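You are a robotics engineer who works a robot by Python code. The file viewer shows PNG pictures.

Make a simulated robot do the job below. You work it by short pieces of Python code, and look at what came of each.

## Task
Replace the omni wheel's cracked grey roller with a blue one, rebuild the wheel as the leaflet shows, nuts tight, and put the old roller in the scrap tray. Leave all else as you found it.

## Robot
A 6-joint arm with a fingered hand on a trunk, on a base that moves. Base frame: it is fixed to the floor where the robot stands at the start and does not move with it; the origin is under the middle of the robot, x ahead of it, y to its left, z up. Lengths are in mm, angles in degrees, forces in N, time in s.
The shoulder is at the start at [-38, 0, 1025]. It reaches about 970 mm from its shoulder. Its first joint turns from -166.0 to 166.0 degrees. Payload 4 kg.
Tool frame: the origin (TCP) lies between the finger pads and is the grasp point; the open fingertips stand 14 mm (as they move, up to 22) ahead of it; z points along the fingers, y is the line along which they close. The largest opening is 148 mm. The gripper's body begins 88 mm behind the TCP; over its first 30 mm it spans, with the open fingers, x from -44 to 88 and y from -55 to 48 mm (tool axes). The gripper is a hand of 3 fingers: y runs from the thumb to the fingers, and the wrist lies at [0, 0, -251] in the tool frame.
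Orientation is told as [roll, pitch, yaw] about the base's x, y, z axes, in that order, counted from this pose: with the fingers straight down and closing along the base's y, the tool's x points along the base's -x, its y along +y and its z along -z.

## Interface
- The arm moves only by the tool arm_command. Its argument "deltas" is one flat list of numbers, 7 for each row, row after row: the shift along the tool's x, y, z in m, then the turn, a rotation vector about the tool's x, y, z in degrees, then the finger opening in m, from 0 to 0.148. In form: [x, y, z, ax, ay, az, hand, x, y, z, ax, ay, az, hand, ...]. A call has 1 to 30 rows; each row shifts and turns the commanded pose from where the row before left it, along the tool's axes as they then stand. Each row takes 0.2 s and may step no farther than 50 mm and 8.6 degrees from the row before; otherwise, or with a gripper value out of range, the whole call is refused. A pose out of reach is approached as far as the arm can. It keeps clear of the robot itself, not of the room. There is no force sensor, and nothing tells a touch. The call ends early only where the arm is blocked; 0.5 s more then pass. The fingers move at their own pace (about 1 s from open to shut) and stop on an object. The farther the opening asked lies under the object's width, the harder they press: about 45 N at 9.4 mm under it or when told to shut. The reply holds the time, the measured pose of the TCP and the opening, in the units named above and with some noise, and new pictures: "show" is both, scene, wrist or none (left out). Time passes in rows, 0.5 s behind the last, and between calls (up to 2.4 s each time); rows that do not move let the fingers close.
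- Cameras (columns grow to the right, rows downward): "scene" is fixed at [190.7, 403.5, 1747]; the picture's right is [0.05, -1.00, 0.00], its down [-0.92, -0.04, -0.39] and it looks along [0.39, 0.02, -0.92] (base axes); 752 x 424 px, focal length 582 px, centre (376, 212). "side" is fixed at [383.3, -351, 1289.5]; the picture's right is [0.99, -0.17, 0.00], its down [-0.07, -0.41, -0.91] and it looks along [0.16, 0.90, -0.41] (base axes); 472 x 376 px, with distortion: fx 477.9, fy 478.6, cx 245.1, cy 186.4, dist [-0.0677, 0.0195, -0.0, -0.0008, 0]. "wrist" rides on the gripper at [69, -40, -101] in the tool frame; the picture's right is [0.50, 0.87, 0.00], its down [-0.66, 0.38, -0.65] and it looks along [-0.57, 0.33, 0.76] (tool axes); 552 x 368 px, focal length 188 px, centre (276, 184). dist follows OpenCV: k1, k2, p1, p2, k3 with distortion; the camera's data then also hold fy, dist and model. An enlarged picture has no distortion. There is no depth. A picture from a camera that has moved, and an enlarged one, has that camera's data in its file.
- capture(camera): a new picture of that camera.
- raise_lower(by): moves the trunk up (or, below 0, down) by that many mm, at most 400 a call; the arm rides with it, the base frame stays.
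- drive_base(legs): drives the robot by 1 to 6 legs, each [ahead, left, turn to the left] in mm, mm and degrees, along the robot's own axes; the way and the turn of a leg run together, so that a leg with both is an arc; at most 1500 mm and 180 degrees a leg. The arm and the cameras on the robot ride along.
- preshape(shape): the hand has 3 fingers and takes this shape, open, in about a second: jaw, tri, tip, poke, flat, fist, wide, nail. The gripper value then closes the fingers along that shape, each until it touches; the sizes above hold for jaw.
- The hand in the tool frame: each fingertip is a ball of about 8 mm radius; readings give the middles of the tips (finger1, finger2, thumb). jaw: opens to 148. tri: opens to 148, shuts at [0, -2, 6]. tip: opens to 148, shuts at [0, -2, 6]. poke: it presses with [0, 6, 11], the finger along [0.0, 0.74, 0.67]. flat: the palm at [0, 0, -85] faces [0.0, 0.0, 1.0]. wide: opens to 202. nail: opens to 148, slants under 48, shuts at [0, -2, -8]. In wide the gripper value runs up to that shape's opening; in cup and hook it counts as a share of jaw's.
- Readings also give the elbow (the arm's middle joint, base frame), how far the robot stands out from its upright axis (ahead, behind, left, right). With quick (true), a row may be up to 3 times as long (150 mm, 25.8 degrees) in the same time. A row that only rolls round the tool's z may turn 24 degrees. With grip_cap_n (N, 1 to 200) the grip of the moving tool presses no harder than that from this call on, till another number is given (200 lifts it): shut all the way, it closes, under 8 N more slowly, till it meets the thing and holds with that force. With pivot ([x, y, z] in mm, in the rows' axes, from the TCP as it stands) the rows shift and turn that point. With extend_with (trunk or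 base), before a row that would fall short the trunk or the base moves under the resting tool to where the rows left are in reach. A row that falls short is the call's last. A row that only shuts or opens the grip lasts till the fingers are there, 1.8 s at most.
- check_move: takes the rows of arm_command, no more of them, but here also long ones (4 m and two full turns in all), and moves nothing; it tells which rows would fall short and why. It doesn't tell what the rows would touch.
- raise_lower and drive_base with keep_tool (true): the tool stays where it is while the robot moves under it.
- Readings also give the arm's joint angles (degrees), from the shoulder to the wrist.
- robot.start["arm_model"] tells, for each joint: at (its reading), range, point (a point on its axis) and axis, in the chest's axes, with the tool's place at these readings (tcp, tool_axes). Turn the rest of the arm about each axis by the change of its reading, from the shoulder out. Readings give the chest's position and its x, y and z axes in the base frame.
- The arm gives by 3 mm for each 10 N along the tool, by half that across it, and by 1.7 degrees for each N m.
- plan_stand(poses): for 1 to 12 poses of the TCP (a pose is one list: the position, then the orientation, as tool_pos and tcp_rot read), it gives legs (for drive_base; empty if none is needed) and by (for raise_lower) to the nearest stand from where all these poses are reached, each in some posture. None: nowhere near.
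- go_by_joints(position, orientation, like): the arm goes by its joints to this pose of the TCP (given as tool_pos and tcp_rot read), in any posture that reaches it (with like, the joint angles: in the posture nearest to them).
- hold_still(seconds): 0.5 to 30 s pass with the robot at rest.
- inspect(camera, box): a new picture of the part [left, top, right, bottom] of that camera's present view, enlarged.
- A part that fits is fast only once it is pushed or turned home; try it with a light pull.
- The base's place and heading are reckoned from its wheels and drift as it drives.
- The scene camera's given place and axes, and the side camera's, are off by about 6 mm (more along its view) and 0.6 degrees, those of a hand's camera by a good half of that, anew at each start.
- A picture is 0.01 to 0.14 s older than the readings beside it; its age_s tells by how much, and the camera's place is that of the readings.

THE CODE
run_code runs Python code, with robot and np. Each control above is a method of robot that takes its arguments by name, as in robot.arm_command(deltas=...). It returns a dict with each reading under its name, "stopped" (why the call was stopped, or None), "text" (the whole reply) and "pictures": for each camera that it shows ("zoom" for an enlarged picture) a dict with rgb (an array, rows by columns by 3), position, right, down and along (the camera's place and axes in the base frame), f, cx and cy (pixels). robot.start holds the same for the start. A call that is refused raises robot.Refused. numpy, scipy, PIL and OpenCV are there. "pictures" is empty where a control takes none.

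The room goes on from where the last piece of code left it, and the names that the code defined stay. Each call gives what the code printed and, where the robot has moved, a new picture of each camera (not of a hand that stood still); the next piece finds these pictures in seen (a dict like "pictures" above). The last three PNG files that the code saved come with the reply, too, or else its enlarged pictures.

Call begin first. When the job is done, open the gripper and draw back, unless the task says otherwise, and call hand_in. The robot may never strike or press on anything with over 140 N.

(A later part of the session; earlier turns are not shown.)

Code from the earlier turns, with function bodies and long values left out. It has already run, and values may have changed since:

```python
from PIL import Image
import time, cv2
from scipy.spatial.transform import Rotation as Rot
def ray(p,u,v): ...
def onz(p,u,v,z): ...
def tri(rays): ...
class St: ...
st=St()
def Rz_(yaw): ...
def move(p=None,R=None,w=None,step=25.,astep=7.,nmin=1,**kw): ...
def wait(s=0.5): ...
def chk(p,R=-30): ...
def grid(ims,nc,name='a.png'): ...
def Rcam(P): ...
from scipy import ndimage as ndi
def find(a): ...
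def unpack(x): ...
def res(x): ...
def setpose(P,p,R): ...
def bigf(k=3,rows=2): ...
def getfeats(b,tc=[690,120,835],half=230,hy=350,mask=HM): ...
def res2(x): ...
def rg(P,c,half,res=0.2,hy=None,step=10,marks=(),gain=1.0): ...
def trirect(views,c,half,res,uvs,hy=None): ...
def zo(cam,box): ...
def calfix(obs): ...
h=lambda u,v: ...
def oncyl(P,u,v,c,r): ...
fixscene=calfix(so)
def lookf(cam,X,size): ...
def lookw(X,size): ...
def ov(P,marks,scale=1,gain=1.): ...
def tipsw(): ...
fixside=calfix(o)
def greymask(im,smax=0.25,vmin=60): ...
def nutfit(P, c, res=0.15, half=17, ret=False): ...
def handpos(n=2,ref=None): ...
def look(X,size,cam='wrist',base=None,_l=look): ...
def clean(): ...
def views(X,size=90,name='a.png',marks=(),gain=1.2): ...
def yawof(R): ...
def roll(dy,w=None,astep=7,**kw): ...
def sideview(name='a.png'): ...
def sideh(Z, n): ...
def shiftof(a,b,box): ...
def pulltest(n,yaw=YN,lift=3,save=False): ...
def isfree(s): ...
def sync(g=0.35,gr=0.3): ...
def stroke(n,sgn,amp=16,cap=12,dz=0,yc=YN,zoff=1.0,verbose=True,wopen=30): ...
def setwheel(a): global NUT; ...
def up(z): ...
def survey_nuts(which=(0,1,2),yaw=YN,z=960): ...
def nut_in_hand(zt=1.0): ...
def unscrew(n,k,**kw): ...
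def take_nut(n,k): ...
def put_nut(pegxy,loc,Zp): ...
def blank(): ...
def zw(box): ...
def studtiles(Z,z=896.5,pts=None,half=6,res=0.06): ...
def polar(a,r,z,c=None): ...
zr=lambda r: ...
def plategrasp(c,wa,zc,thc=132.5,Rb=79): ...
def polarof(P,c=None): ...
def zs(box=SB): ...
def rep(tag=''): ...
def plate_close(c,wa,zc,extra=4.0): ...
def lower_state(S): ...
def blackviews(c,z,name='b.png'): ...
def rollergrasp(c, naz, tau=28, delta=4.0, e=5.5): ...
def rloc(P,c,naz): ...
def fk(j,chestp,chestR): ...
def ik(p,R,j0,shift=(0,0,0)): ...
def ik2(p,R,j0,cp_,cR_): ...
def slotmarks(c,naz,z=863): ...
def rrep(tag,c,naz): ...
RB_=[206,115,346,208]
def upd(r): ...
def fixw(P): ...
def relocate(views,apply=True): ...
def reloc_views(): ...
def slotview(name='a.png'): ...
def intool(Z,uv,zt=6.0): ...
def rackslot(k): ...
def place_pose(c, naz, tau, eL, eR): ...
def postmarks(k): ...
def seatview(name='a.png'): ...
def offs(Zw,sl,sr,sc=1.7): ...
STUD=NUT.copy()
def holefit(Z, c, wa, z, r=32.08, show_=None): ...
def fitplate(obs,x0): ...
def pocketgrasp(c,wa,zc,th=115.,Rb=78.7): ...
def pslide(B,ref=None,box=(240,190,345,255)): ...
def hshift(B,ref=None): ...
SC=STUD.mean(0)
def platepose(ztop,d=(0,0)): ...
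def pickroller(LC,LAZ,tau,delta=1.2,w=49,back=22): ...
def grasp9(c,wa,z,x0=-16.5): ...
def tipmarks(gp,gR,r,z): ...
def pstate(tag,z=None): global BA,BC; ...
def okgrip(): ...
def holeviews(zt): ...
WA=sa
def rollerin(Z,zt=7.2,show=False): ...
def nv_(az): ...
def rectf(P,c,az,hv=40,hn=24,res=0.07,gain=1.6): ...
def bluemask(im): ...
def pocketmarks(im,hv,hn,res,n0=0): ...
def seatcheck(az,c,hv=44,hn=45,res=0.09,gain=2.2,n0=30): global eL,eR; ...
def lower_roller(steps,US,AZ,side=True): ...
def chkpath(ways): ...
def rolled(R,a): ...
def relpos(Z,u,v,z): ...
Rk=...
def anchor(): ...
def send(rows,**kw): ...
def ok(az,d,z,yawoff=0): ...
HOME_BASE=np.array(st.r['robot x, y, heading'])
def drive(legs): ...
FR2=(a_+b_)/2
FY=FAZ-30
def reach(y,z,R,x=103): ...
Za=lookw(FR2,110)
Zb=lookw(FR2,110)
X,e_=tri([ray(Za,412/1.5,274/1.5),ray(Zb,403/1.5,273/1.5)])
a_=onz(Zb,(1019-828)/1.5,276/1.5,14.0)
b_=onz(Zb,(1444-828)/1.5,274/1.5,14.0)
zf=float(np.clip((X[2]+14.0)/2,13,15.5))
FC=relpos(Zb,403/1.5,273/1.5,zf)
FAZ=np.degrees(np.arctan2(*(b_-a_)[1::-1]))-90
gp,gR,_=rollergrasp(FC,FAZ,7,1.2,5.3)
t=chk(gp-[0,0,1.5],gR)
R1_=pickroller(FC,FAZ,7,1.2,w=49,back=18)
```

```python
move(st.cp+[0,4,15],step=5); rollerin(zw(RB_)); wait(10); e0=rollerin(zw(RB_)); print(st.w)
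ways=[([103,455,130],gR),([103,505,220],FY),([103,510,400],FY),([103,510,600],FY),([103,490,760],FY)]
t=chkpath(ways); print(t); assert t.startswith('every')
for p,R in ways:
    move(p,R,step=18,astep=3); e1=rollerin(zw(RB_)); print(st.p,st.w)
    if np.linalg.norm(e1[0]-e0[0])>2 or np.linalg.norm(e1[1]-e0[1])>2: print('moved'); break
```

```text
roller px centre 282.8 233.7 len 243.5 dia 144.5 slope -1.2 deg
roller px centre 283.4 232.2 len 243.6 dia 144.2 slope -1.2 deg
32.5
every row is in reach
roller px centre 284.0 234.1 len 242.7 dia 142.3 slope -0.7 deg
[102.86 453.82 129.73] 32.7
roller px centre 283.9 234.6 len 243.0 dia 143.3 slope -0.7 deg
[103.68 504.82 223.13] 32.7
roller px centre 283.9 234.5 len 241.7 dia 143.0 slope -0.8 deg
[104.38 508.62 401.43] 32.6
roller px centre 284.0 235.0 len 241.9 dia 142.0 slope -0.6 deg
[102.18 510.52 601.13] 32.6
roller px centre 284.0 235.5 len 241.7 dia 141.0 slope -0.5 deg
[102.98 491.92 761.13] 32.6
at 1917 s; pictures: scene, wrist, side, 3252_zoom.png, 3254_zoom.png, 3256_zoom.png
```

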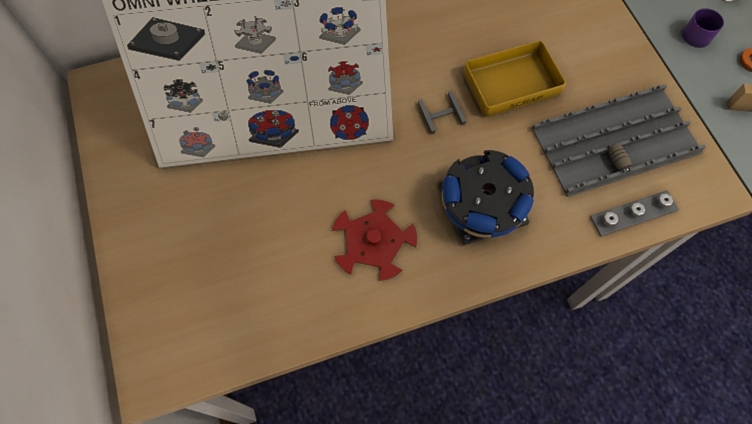

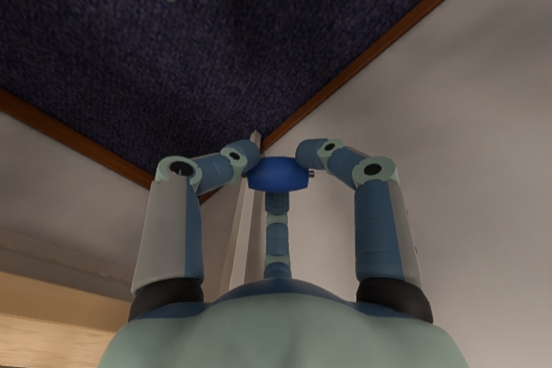

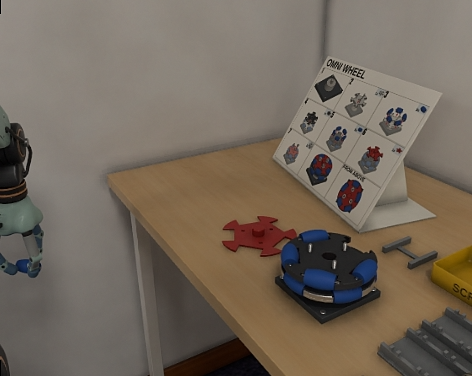

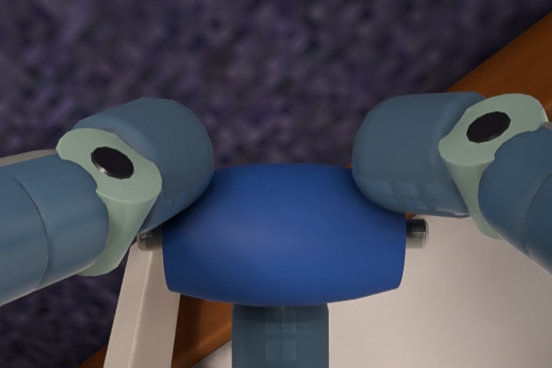

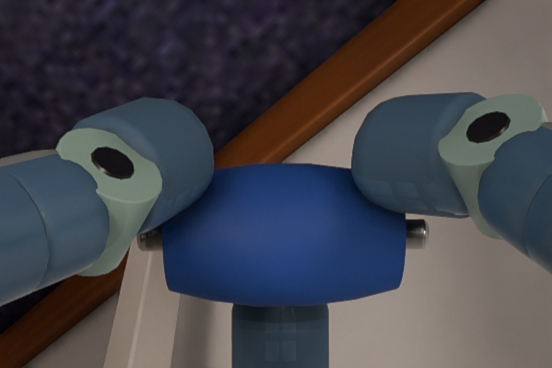

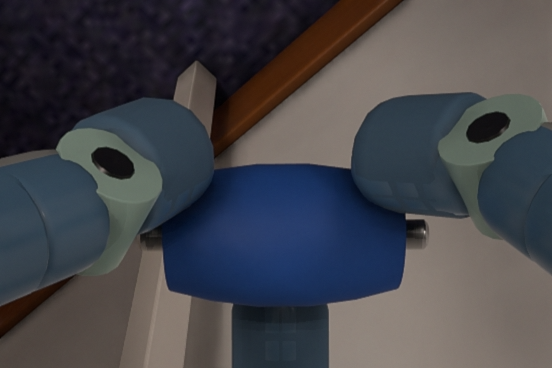

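```python
for by in (134,134):
    r=upd(robot.raise_lower(by=by)); anchor(); print(r['stopped'],st.p,r['chest position'],st.w)
rollerin(zw(RB_)); assert st.p[2]>1000 and st.w>28
r=drive([[0,0,33.7-st.r['robot x, y, heading'][2]]]); rollerin(zw(RB_)); assert st.w>28
b=np.array(st.r['robot x, y, heading']); h=np.radians(b[2]); d=HOME_BASE[:2]-b[:2]-np.array([0.937,0.349])*10
leg=[float(d@[np.cos(h),np.sin(h)]),float(d@[-np.sin(h),np.cos(h)]),0.]; print(leg)
r=drive([leg]); rollerin(zw(RB_)); print(st.w)
```

```text
None [103.68 492.22 893.93] [107.3, 30.6, 990.9] 32.6
None [ 103.38  490.52 1027.43] [105.2, 38.8, 1121.5] 32.5
roller px centre 284.6 234.7 len 241.4 dia 141.0 slope -0.9 deg
None [105.2, 94.3, 35.1] [459.0, 283.0, 382.0, 260.0] [ 429.82  323.82 1028.33]
roller px centre 282.0 236.4 len 247.4 dia 141.2 slope -0.7 deg
[98.30780815010473, -98.78082737415295, 0.0]
None [240.2, 73.6, 34.9] [460.0, 283.0, 381.0, 260.0] [ 566.51  299.97 1028.33]
roller px centre 285.3 236.5 len 240.5 dia 141.2 slope -1.1 deg
32.4
at 1926 s; pictures: scene, wrist, side, 3260_zoom.png, 3262_zoom.png, 3264_zoom.png
```

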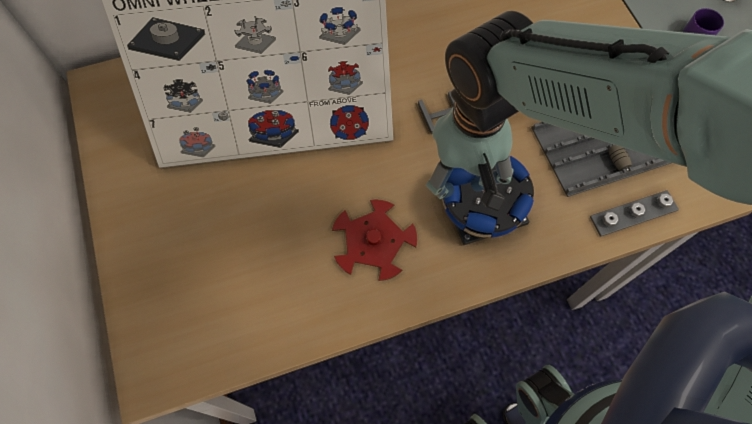

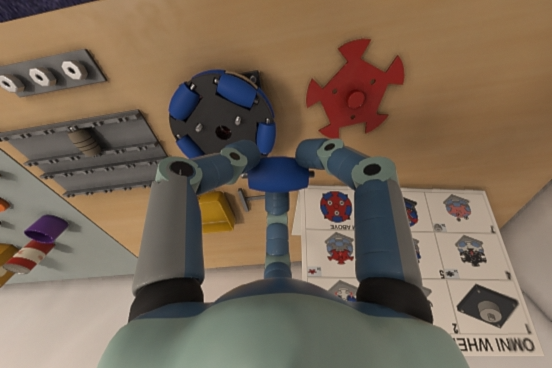

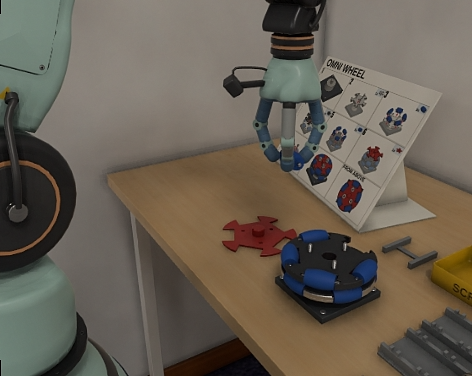

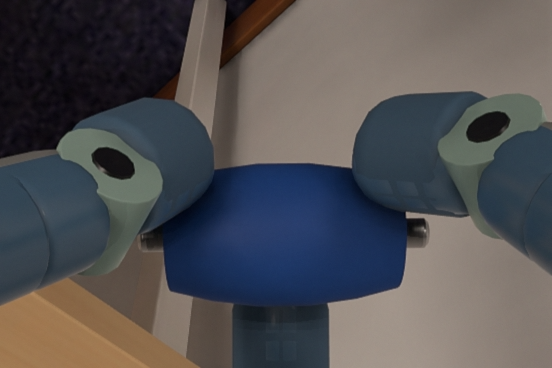

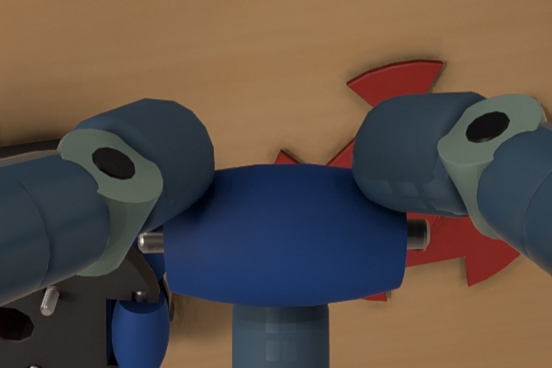

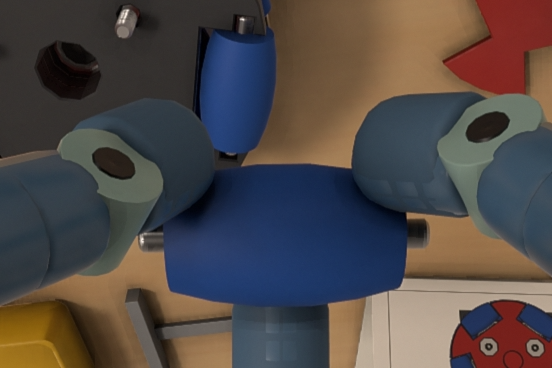

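```python
vs=[]
for p,y in (([640,200,1000],-60),([660,110,990],-60),([660,110,980],-100),([640,200,1000],-120)):
    move(p,y,astep=7,step=20); wait(.5); sync(); vs.append(bigf())
x=relocate(vs); print(st.w); rollerin(zw(RB_))
Z2=lookw(np.array([SC[0],SC[1],885]),230)
Image.fromarray(rg(Z2,[SC[0],SC[1],885],90,0.2,gain=1.6,marks=list(STUD)+[(SC[0],SC[1],885,11.7)])).save('b.png')
```

```text
matches 23
matches 5
matches 15
matches 7
correction [-0.52  2.7   0.41  0.46] median px 0.39999361532403555
32.4
roller px centre 285.9 237.3 len 240.4 dia 140.7 slope -0.9 deg
at 1935 s; pictures: scene, wrist, side, b.png
```

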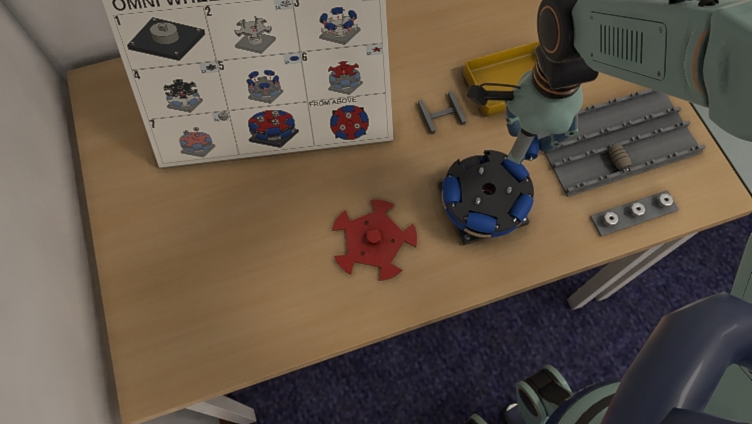

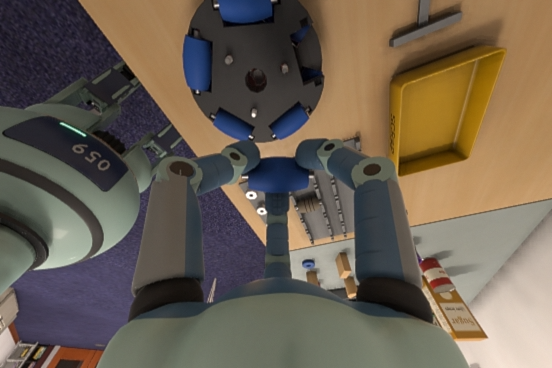

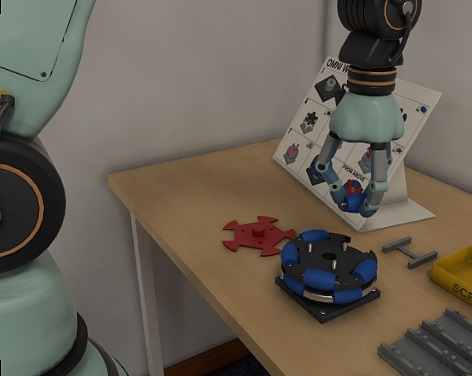

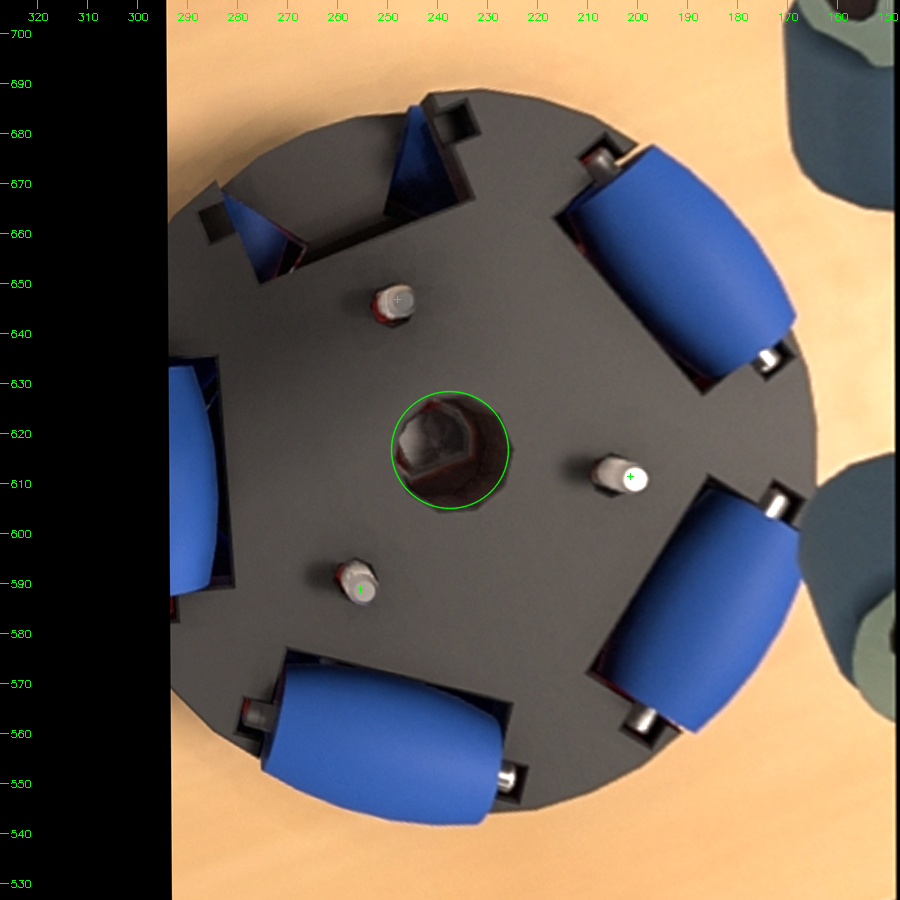

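```python
Pd=fixside(robot.capture(camera='side')['pictures']['side']); Ps=fixscene(robot.capture(camera='scene')['pictures']['scene'])
o,d1=ray(Ps,393,140); _,d2=ray(Ps,386,0); nn=np.cross(d1,d2)
E=[]
for uv in ((360,231),(442,93)):
    o2,d=ray(Pd,*uv); E.append(o2+d*((o-o2)@nn)/(d@nn)); print(E[-1])
eL,eR=rollerin(zw(RB_),6.6)
AZ=WA; US=polar(AZ,61.1,881.3,SC); n_,v_=nv_(AZ)
pp,pR=place_pose(US,AZ,28,eL,eR)
for back in (0,50,100,150,251,300):
    for dz in (0,60):
        q=pp-pR[:,2]*back+[0,0,dz]; ts=np.linspace(0,1,50)[:,None]; print(back,dz,q.round(0),np.linalg.norm(E[0]+(E[1]-E[0])*ts-q,axis=1).min().round(0))
print(chkpath([([640,230,980],-50),(pp+[0,0,60],pR),(pp,pR),(pp-pR[:,2]*40,pR)]))
```

```text
[739.29 395.08 826.43]
[ 875.45  417.85 1084.42]
roller px centre 285.9 237.2 len 240.5 dia 140.8 slope -0.9 deg
0 0 [671. 259. 890.] 164.0
0 60 [671. 259. 950.] 184.0
50 0 [693. 268. 934.] 161.0
50 60 [693. 268. 994.] 181.0
100 0 [715. 277. 978.] 157.0
100 60 [ 715.  277. 1038.] 178.0
150 0 [ 736.  286. 1023.] 154.0
150 60 [ 736.  286. 1083.] 176.0
251 0 [ 780.  304. 1112.] 148.0
251 60 [ 780.  304. 1172.] 172.0
300 0 [ 801.  313. 1155.] 146.0
300 60 [ 801.  313. 1215.] 183.0
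every row is in reach
at 1935 s; pictures: scene, wrist, side, 3308_zoom.png
```

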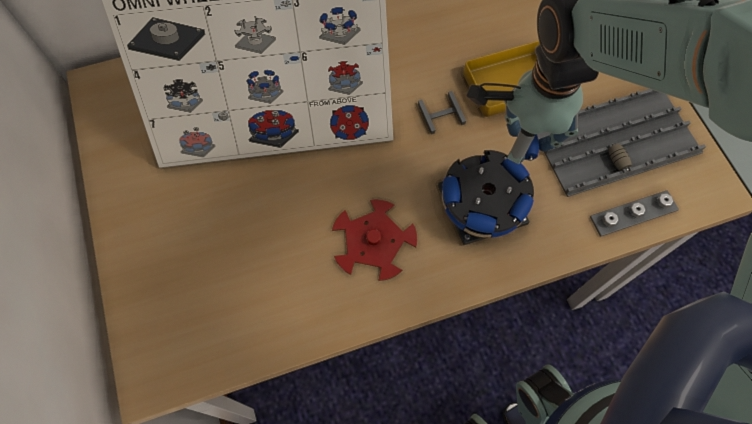

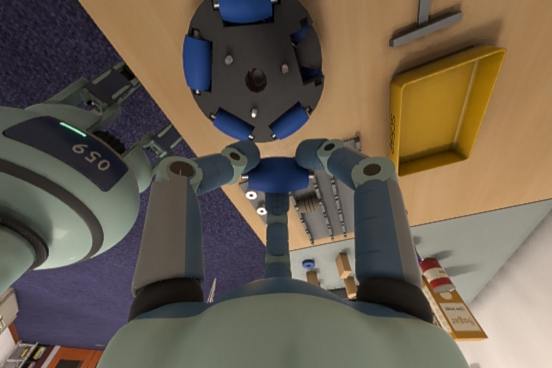

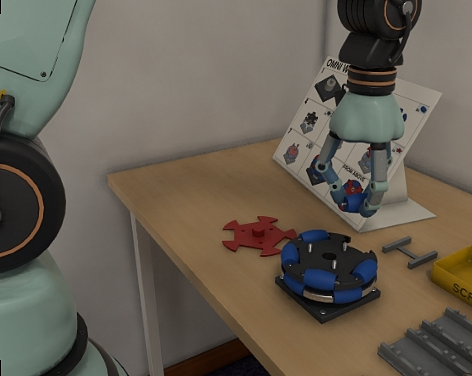

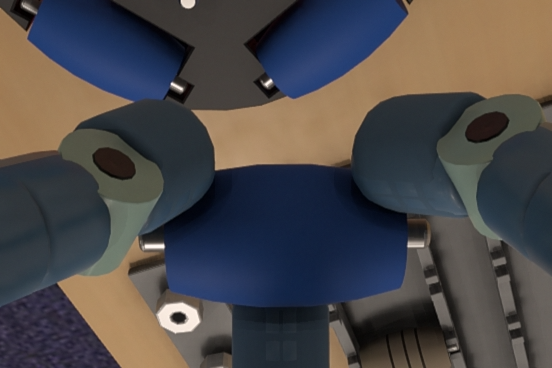

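```python
ZT=6.3
def rollerin(Z,zt=None):
    zt=ZT if zt is None else zt
    m=ndi.binary_opening(bluemask(Z['rgb']),iterations=2); lab,n=ndi.label(m); m=ndi.binary_fill_holes(lab==lab[250,280])
    rows=range(258,272); L=np.median([np.nonzero(m[y])[0].min() for y in rows]); R_=np.median([np.nonzero(m[y])[0].max()+1 for y in rows]); uc=(L+R_)/2
    bot=lambda o:np.mean([np.nonzero(m[:,x])[0].max()+1 for x in range(int(round(uc+o))-4,int(round(uc+o))+5)])
    sl=(bot(100)-bot(-100))/200; vc=(bot(62)+bot(-62))/2-65.0; uc+=sl*(265-vc); h=(R_-L)/2*28.3/23.2
    print('roller px centre %.1f %.1f len %.1f slope %.1f deg'%(uc,vc,R_-L,np.degrees(sl)))
    return intool(Z,(uc-h,vc-h*sl),zt),intool(Z,(uc+h,vc+h*sl),zt)
rollerin(Rk); rollerin(R1_)
eL,eR=rollerin(zw(RB_)); pp,pR=place_pose(US,AZ,30,eL,eR)
move([640,230,980],-50,step=15,astep=6); move(pp+[0,0,60],pR,step=12,astep=5); move(pp+[0,0,24]+n_*22,pR,step=8); wait(.5); sync(.3)
eL,eR=rollerin(zw(RB_))
Z=zw([196,45,356,185])
im=rectf(Z,US*[1,1,0]+[0,0,885]-n_*32,AZ,42,45,0.09,2.2); im=pocketmarks(im,42,45,0.09,32)
for s in(-1,1): cv2.drawMarker(im,(int(round((s*36.1+42)/.09)),int(round((-24.6+77)/.09))),(0,255,0),cv2.MARKER_CROSS,41,1)
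Image.fromarray(im).save('a.png'); print(st.j)
pp,pR=place_pose(US,AZ,30,eL,eR)
move(pp+[0,0,24],pR,step=8); move(pp+[0,0,17],pR,step=4); wait(.5); sync(.3); move(pp+[0,0,17],pR); wait(.5)
im,Z=seatcheck(AZ,US); Image.fromarray(im).save('b.png')
Image.fromarray(ov(lookf('side',US+[0,0,8],90),[],1.6,1.5)).save('c.png')
```

```text
roller px centre 275.4 231.3 len 236.5 slope -1.5 deg
roller px centre 282.4 235.7 len 244.0 slope -1.2 deg
roller px centre 285.5 236.3 len 240.0 slope -0.9 deg
roller px centre 285.5 234.9 len 238.0 slope -1.0 deg
[11.7, 48.9, 0.0, 66.8, 1.8, 86.3, -59.1]
roller px centre 285.5 235.1 len 238.0 slope -1.0 deg
roller-nominal (v,n,z) -0.19 -0.03 16.99 yaw err 0.01 tilt -0.20 e [0.7 0.2 0.5] w 32.0
at 1945 s; pictures: scene, wrist, side, a.png, b.png, c.png
```

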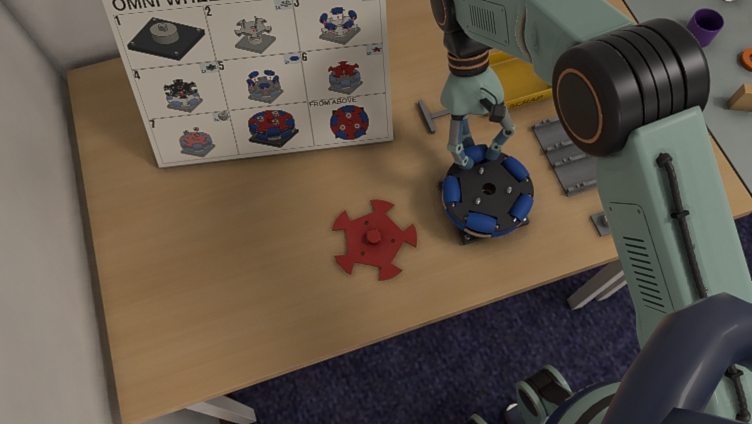

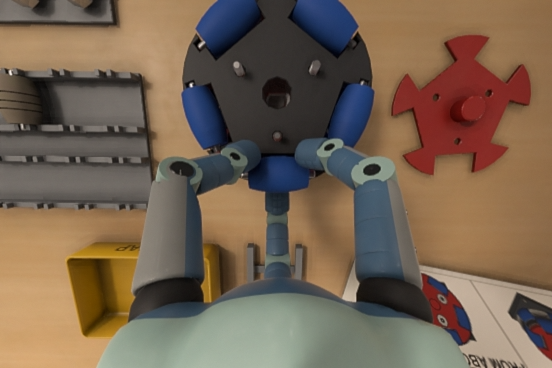

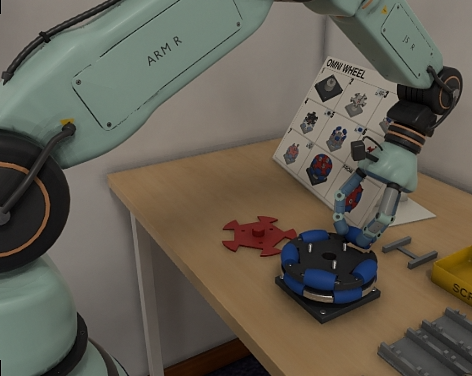

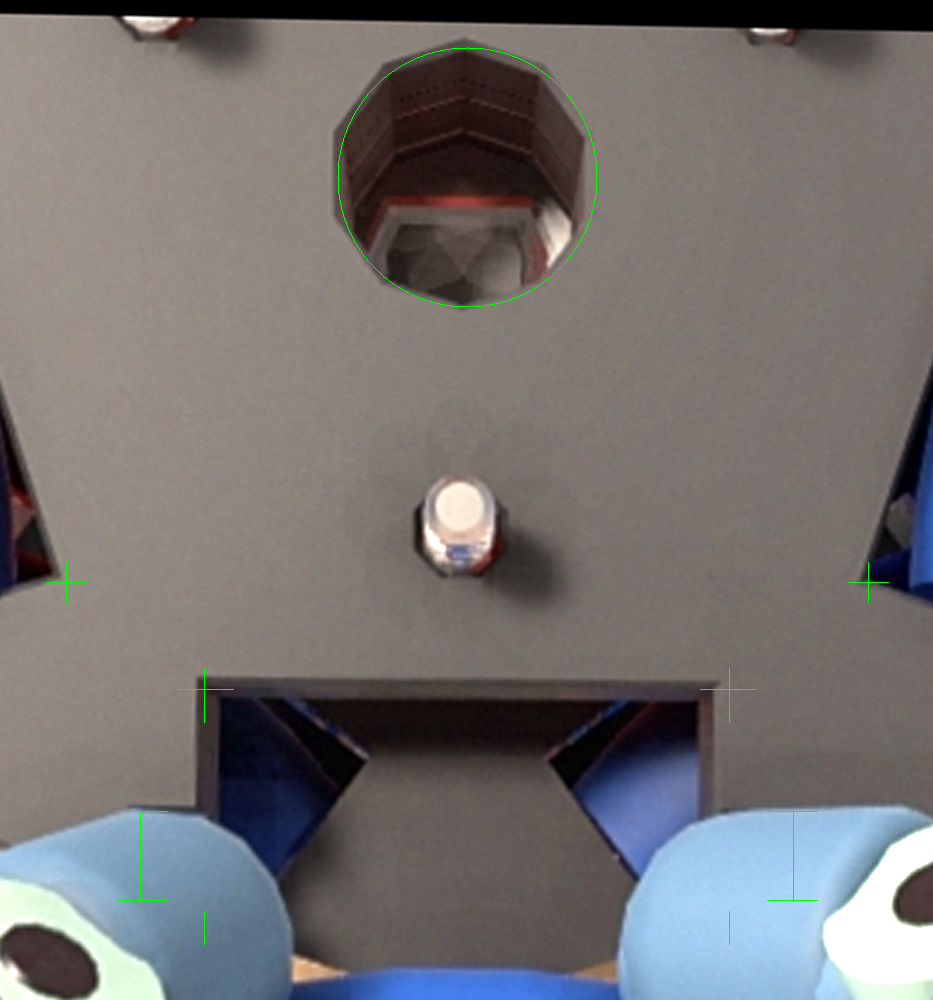

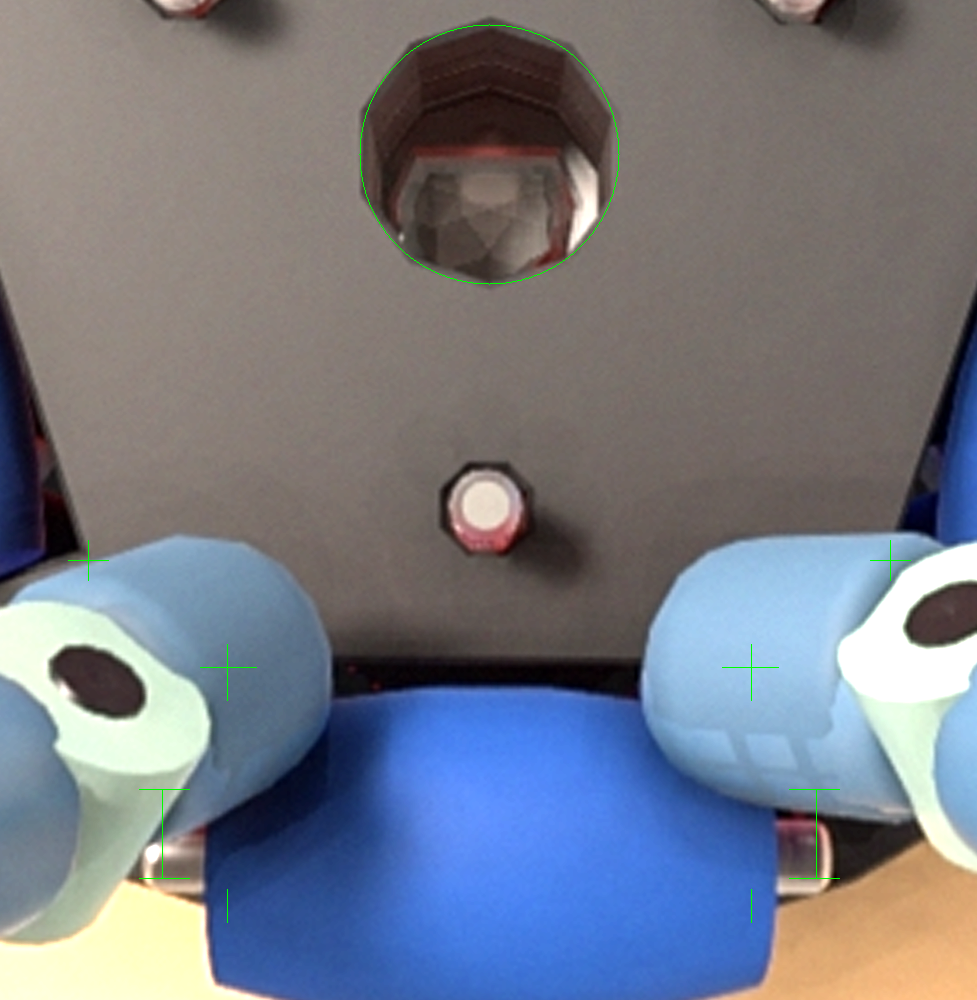

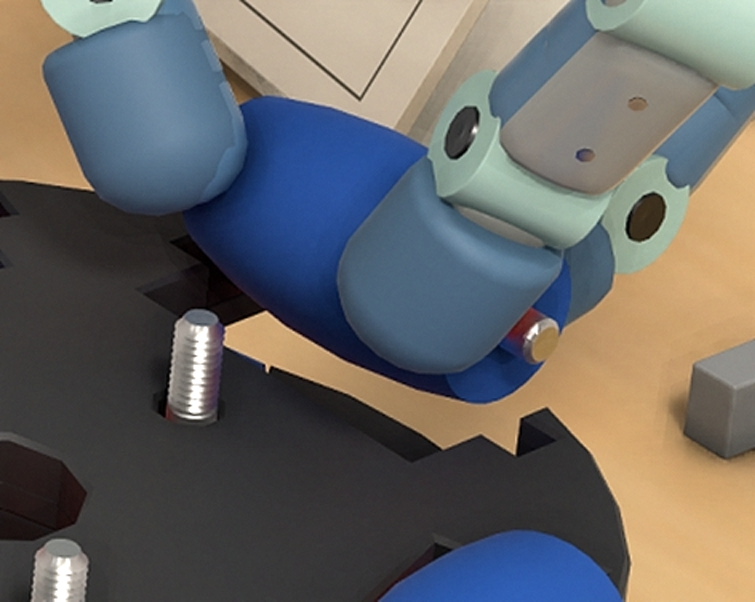

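```python
rc=st.cp+st.cR@((eL+eR)/2); Q=Rot.from_rotvec([0,0,-0.8],degrees=True).as_matrix()
move(rc+Q@(st.cp-rc)-v_*0.7-n_*0.3,Q@st.cR)
lower_roller([2,2,2,2,2],US,AZ)
```

```text
roller px centre 285.8 235.0 len 238.5 slope -1.0 deg
  z 15.8 moved 0.02 0.11 e [ 0.2 -1.   0.8] w 32.0 tips z [906.3 887.5 907. ]
roller px centre 285.8 235.0 len 238.5 slope -1.0 deg
  z 13.2 moved 0.02 0.11 e [-0.6 -1.8  0.2] w 32.0 tips z [903.7 884.9 904.4]
roller px centre 286.4 234.9 len 242.0 slope -1.1 deg
  z 11.1 moved 0.3 0.65 e [-0.5 -1.9  0.1] w 32.0 tips z [901.6 882.8 902.3]
roller px centre 285.8 235.1 len 240.5 slope -1.0 deg
  z 9.8 moved 0.25 0.34 e [-0.3 -0.3  0.9] w 32.0 tips z [900.4 881.6 901.1]
roller px centre 285.0 235.0 len 241.0 slope -0.9 deg
  z 7.9 moved 0.44 0.27 e [0.2 1.4 0.9] w 32.0 tips z [898.3 879.7 899.1]
at 1949 s; pictures: scene, wrist, side, a.png
```

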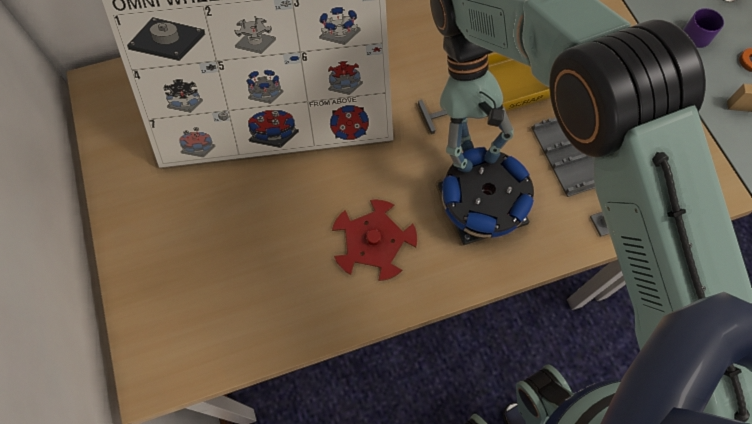

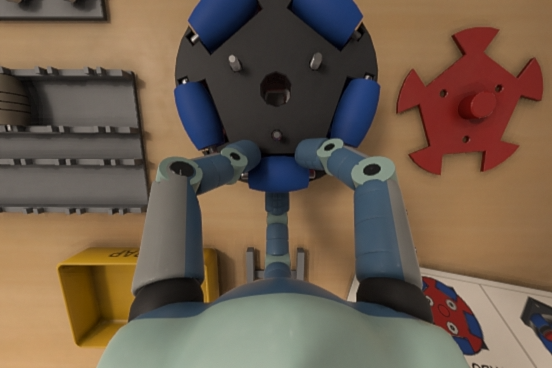

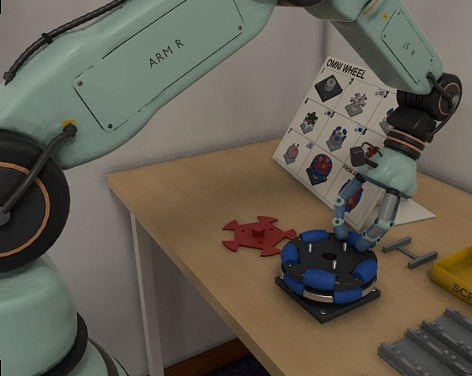

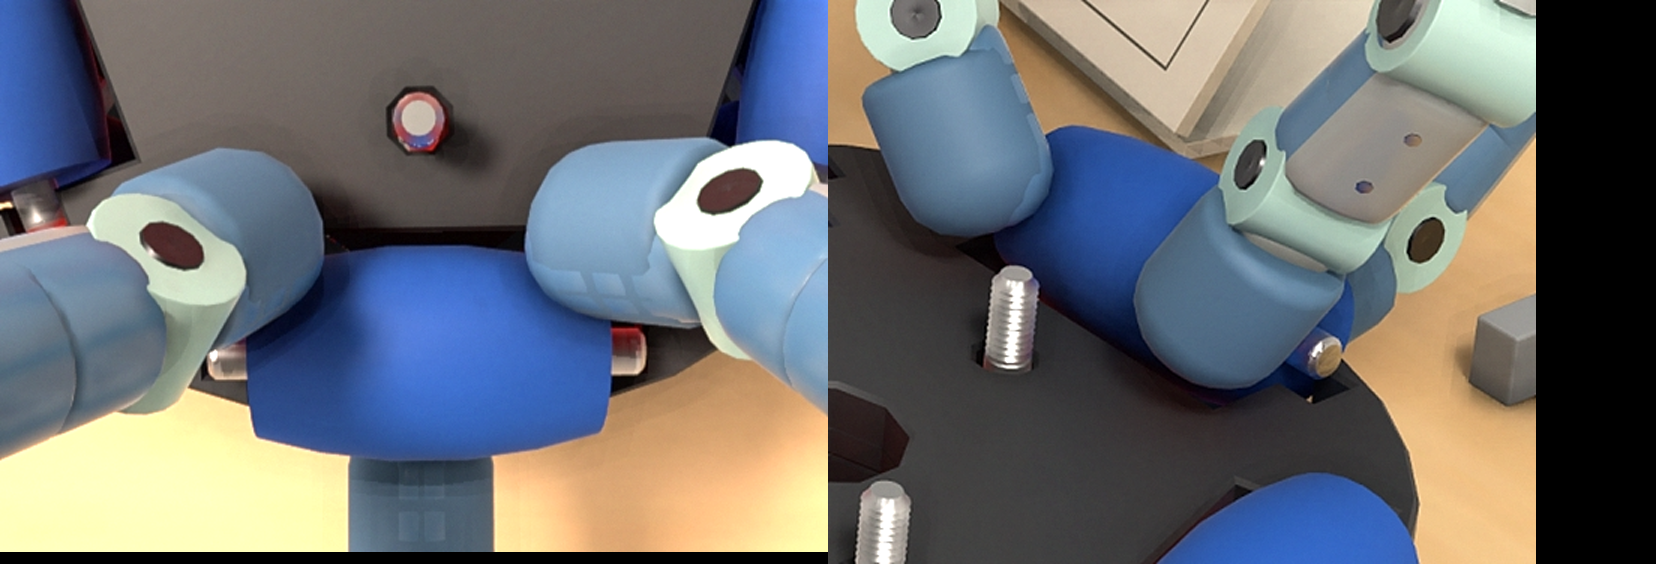

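```python
move(st.cp-v_*0.35)
lower_roller([2,1.5,1.3],US,AZ)
```

```text
roller px centre 288.9 234.4 len 243.0 slope -1.1 deg
  z 5.4 moved 0.11 1.24 e [ 0.5 -0.9  0.4] w 31.8 tips z [895.8 878.7 895.7]
contact
at 1950 s; pictures: scene, wrist, side, a.png
```

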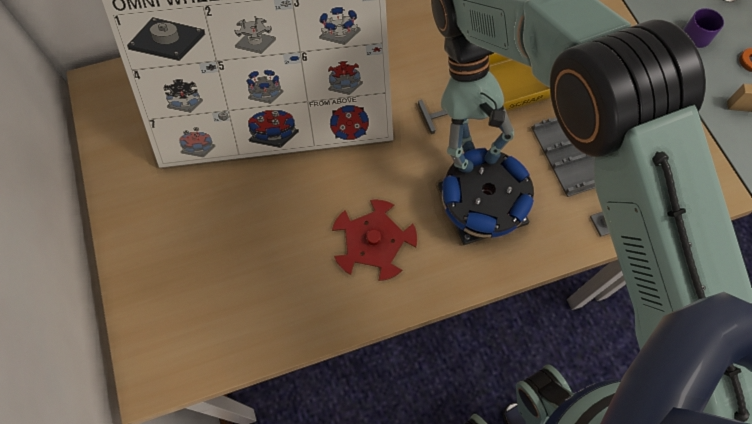

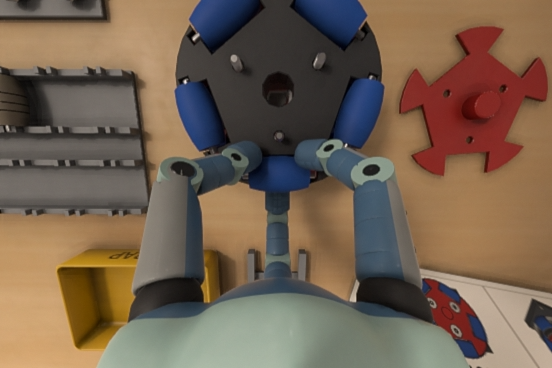

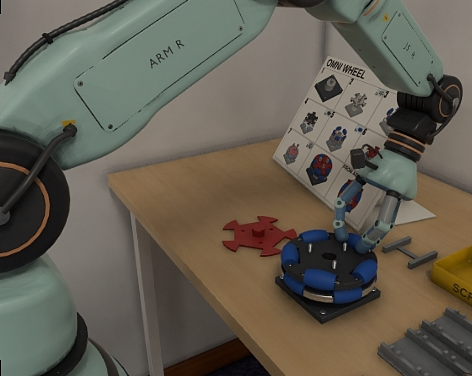

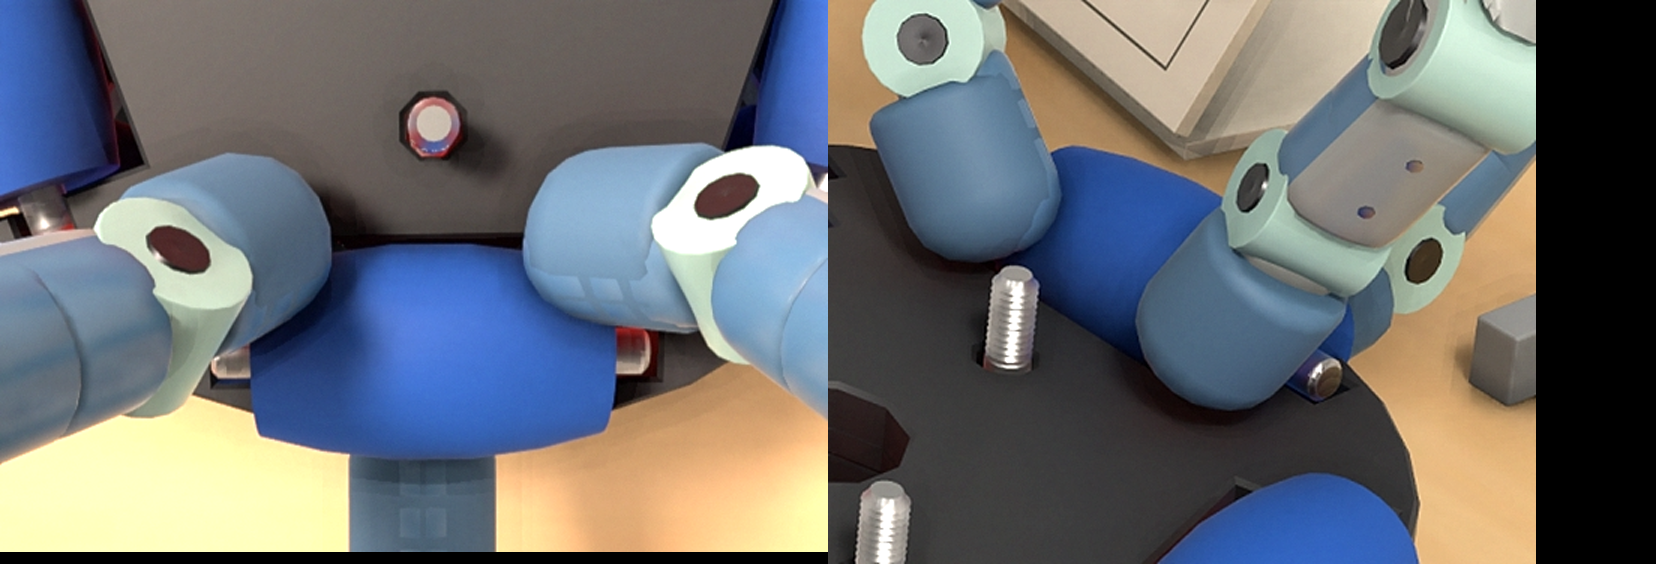

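```python
eL,eR=rollerin(zw(RB_))
move(st.cp+v_*0.4+n_*0.2)
lower_roller([1.3,1.2],US,AZ)
```

```text
roller px centre 289.0 234.3 len 243.0 slope -1.0 deg
roller px centre 287.1 234.7 len 242.5 slope -0.2 deg
  z 3.9 moved 0.46 0.67 e [-0.  -0.3  0.2] w 30.1 tips z [894.6 876.2 894.2]
roller px centre 287.5 235.1 len 243.0 slope -0.1 deg
  z 3.6 moved 0.45 0.78 e [-0.  -0.4  1.2] w 30.8 tips z [895.4 876.  894. ]
at 1951 s; pictures: scene, wrist, side, a.png
```

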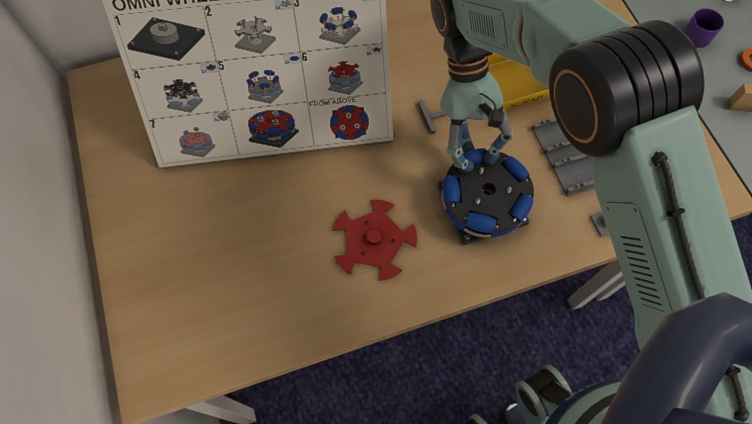

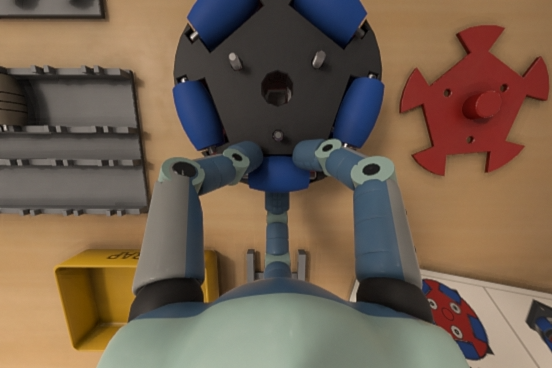

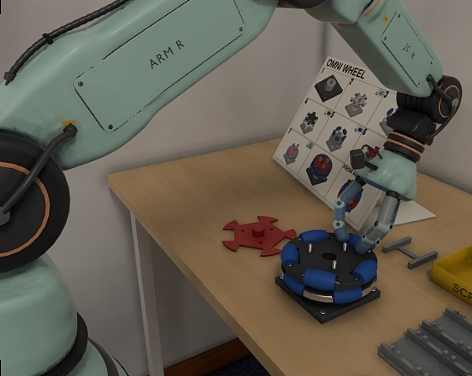

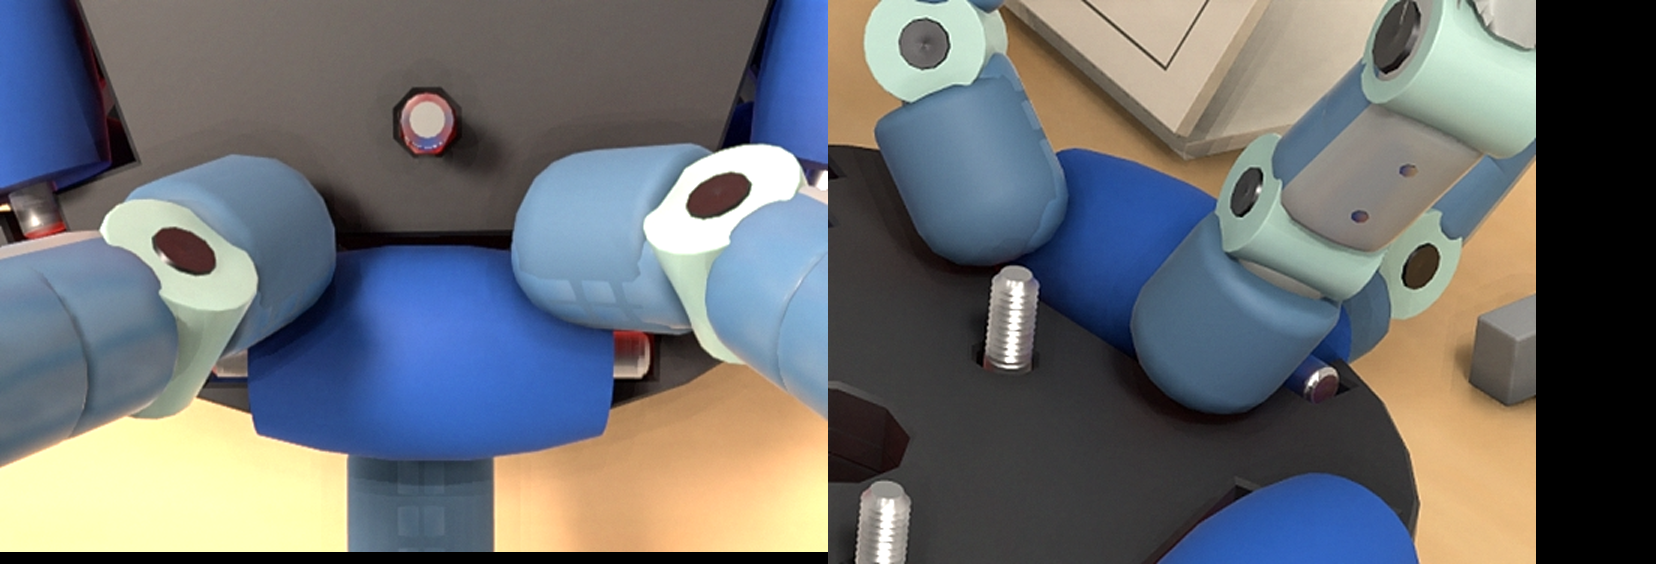

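```python
move(w=46); wait(.5); rrep('open',US,AZ)
move(st.cp-st.cR[:,2]*12,step=4); move(st.cp-st.cR[:,2]*28,step=10)
grid([ov(lookw(US,100),[],1.5,1.8),ov(lookf('side',US+[0,0,5],90),[],1.5,1.6)],2,'a.png')
move(pp+[0,0,70],pR,step=15); move([620,237,965],-65.5,step=20,astep=6,w=148); wait(.5); sync()
Z2=lookw(np.array([SC[0],SC[1],885]),260)
Image.fromarray(rg(Z2,[SC[0],SC[1],885],90,0.2,gain=1.6,marks=list(STUD))).save('b.png')
Image.fromarray(ov(lookf('side',SC+[0,0,-20],190),list(STUD),2,1.4)).save('c.png')
```

```text
open w 46.8 e [ 0.15 -0.38  1.67] [-0.04 -0.21  0.26] tips [ 24.9  -18.53  15.98  -2.8   22.72  -8.33 -28.64 -18.95  15.24] [31.62 31.46 31.2 ]
at 1959 s; pictures: scene, wrist, side, a.png, b.png, c.png
```

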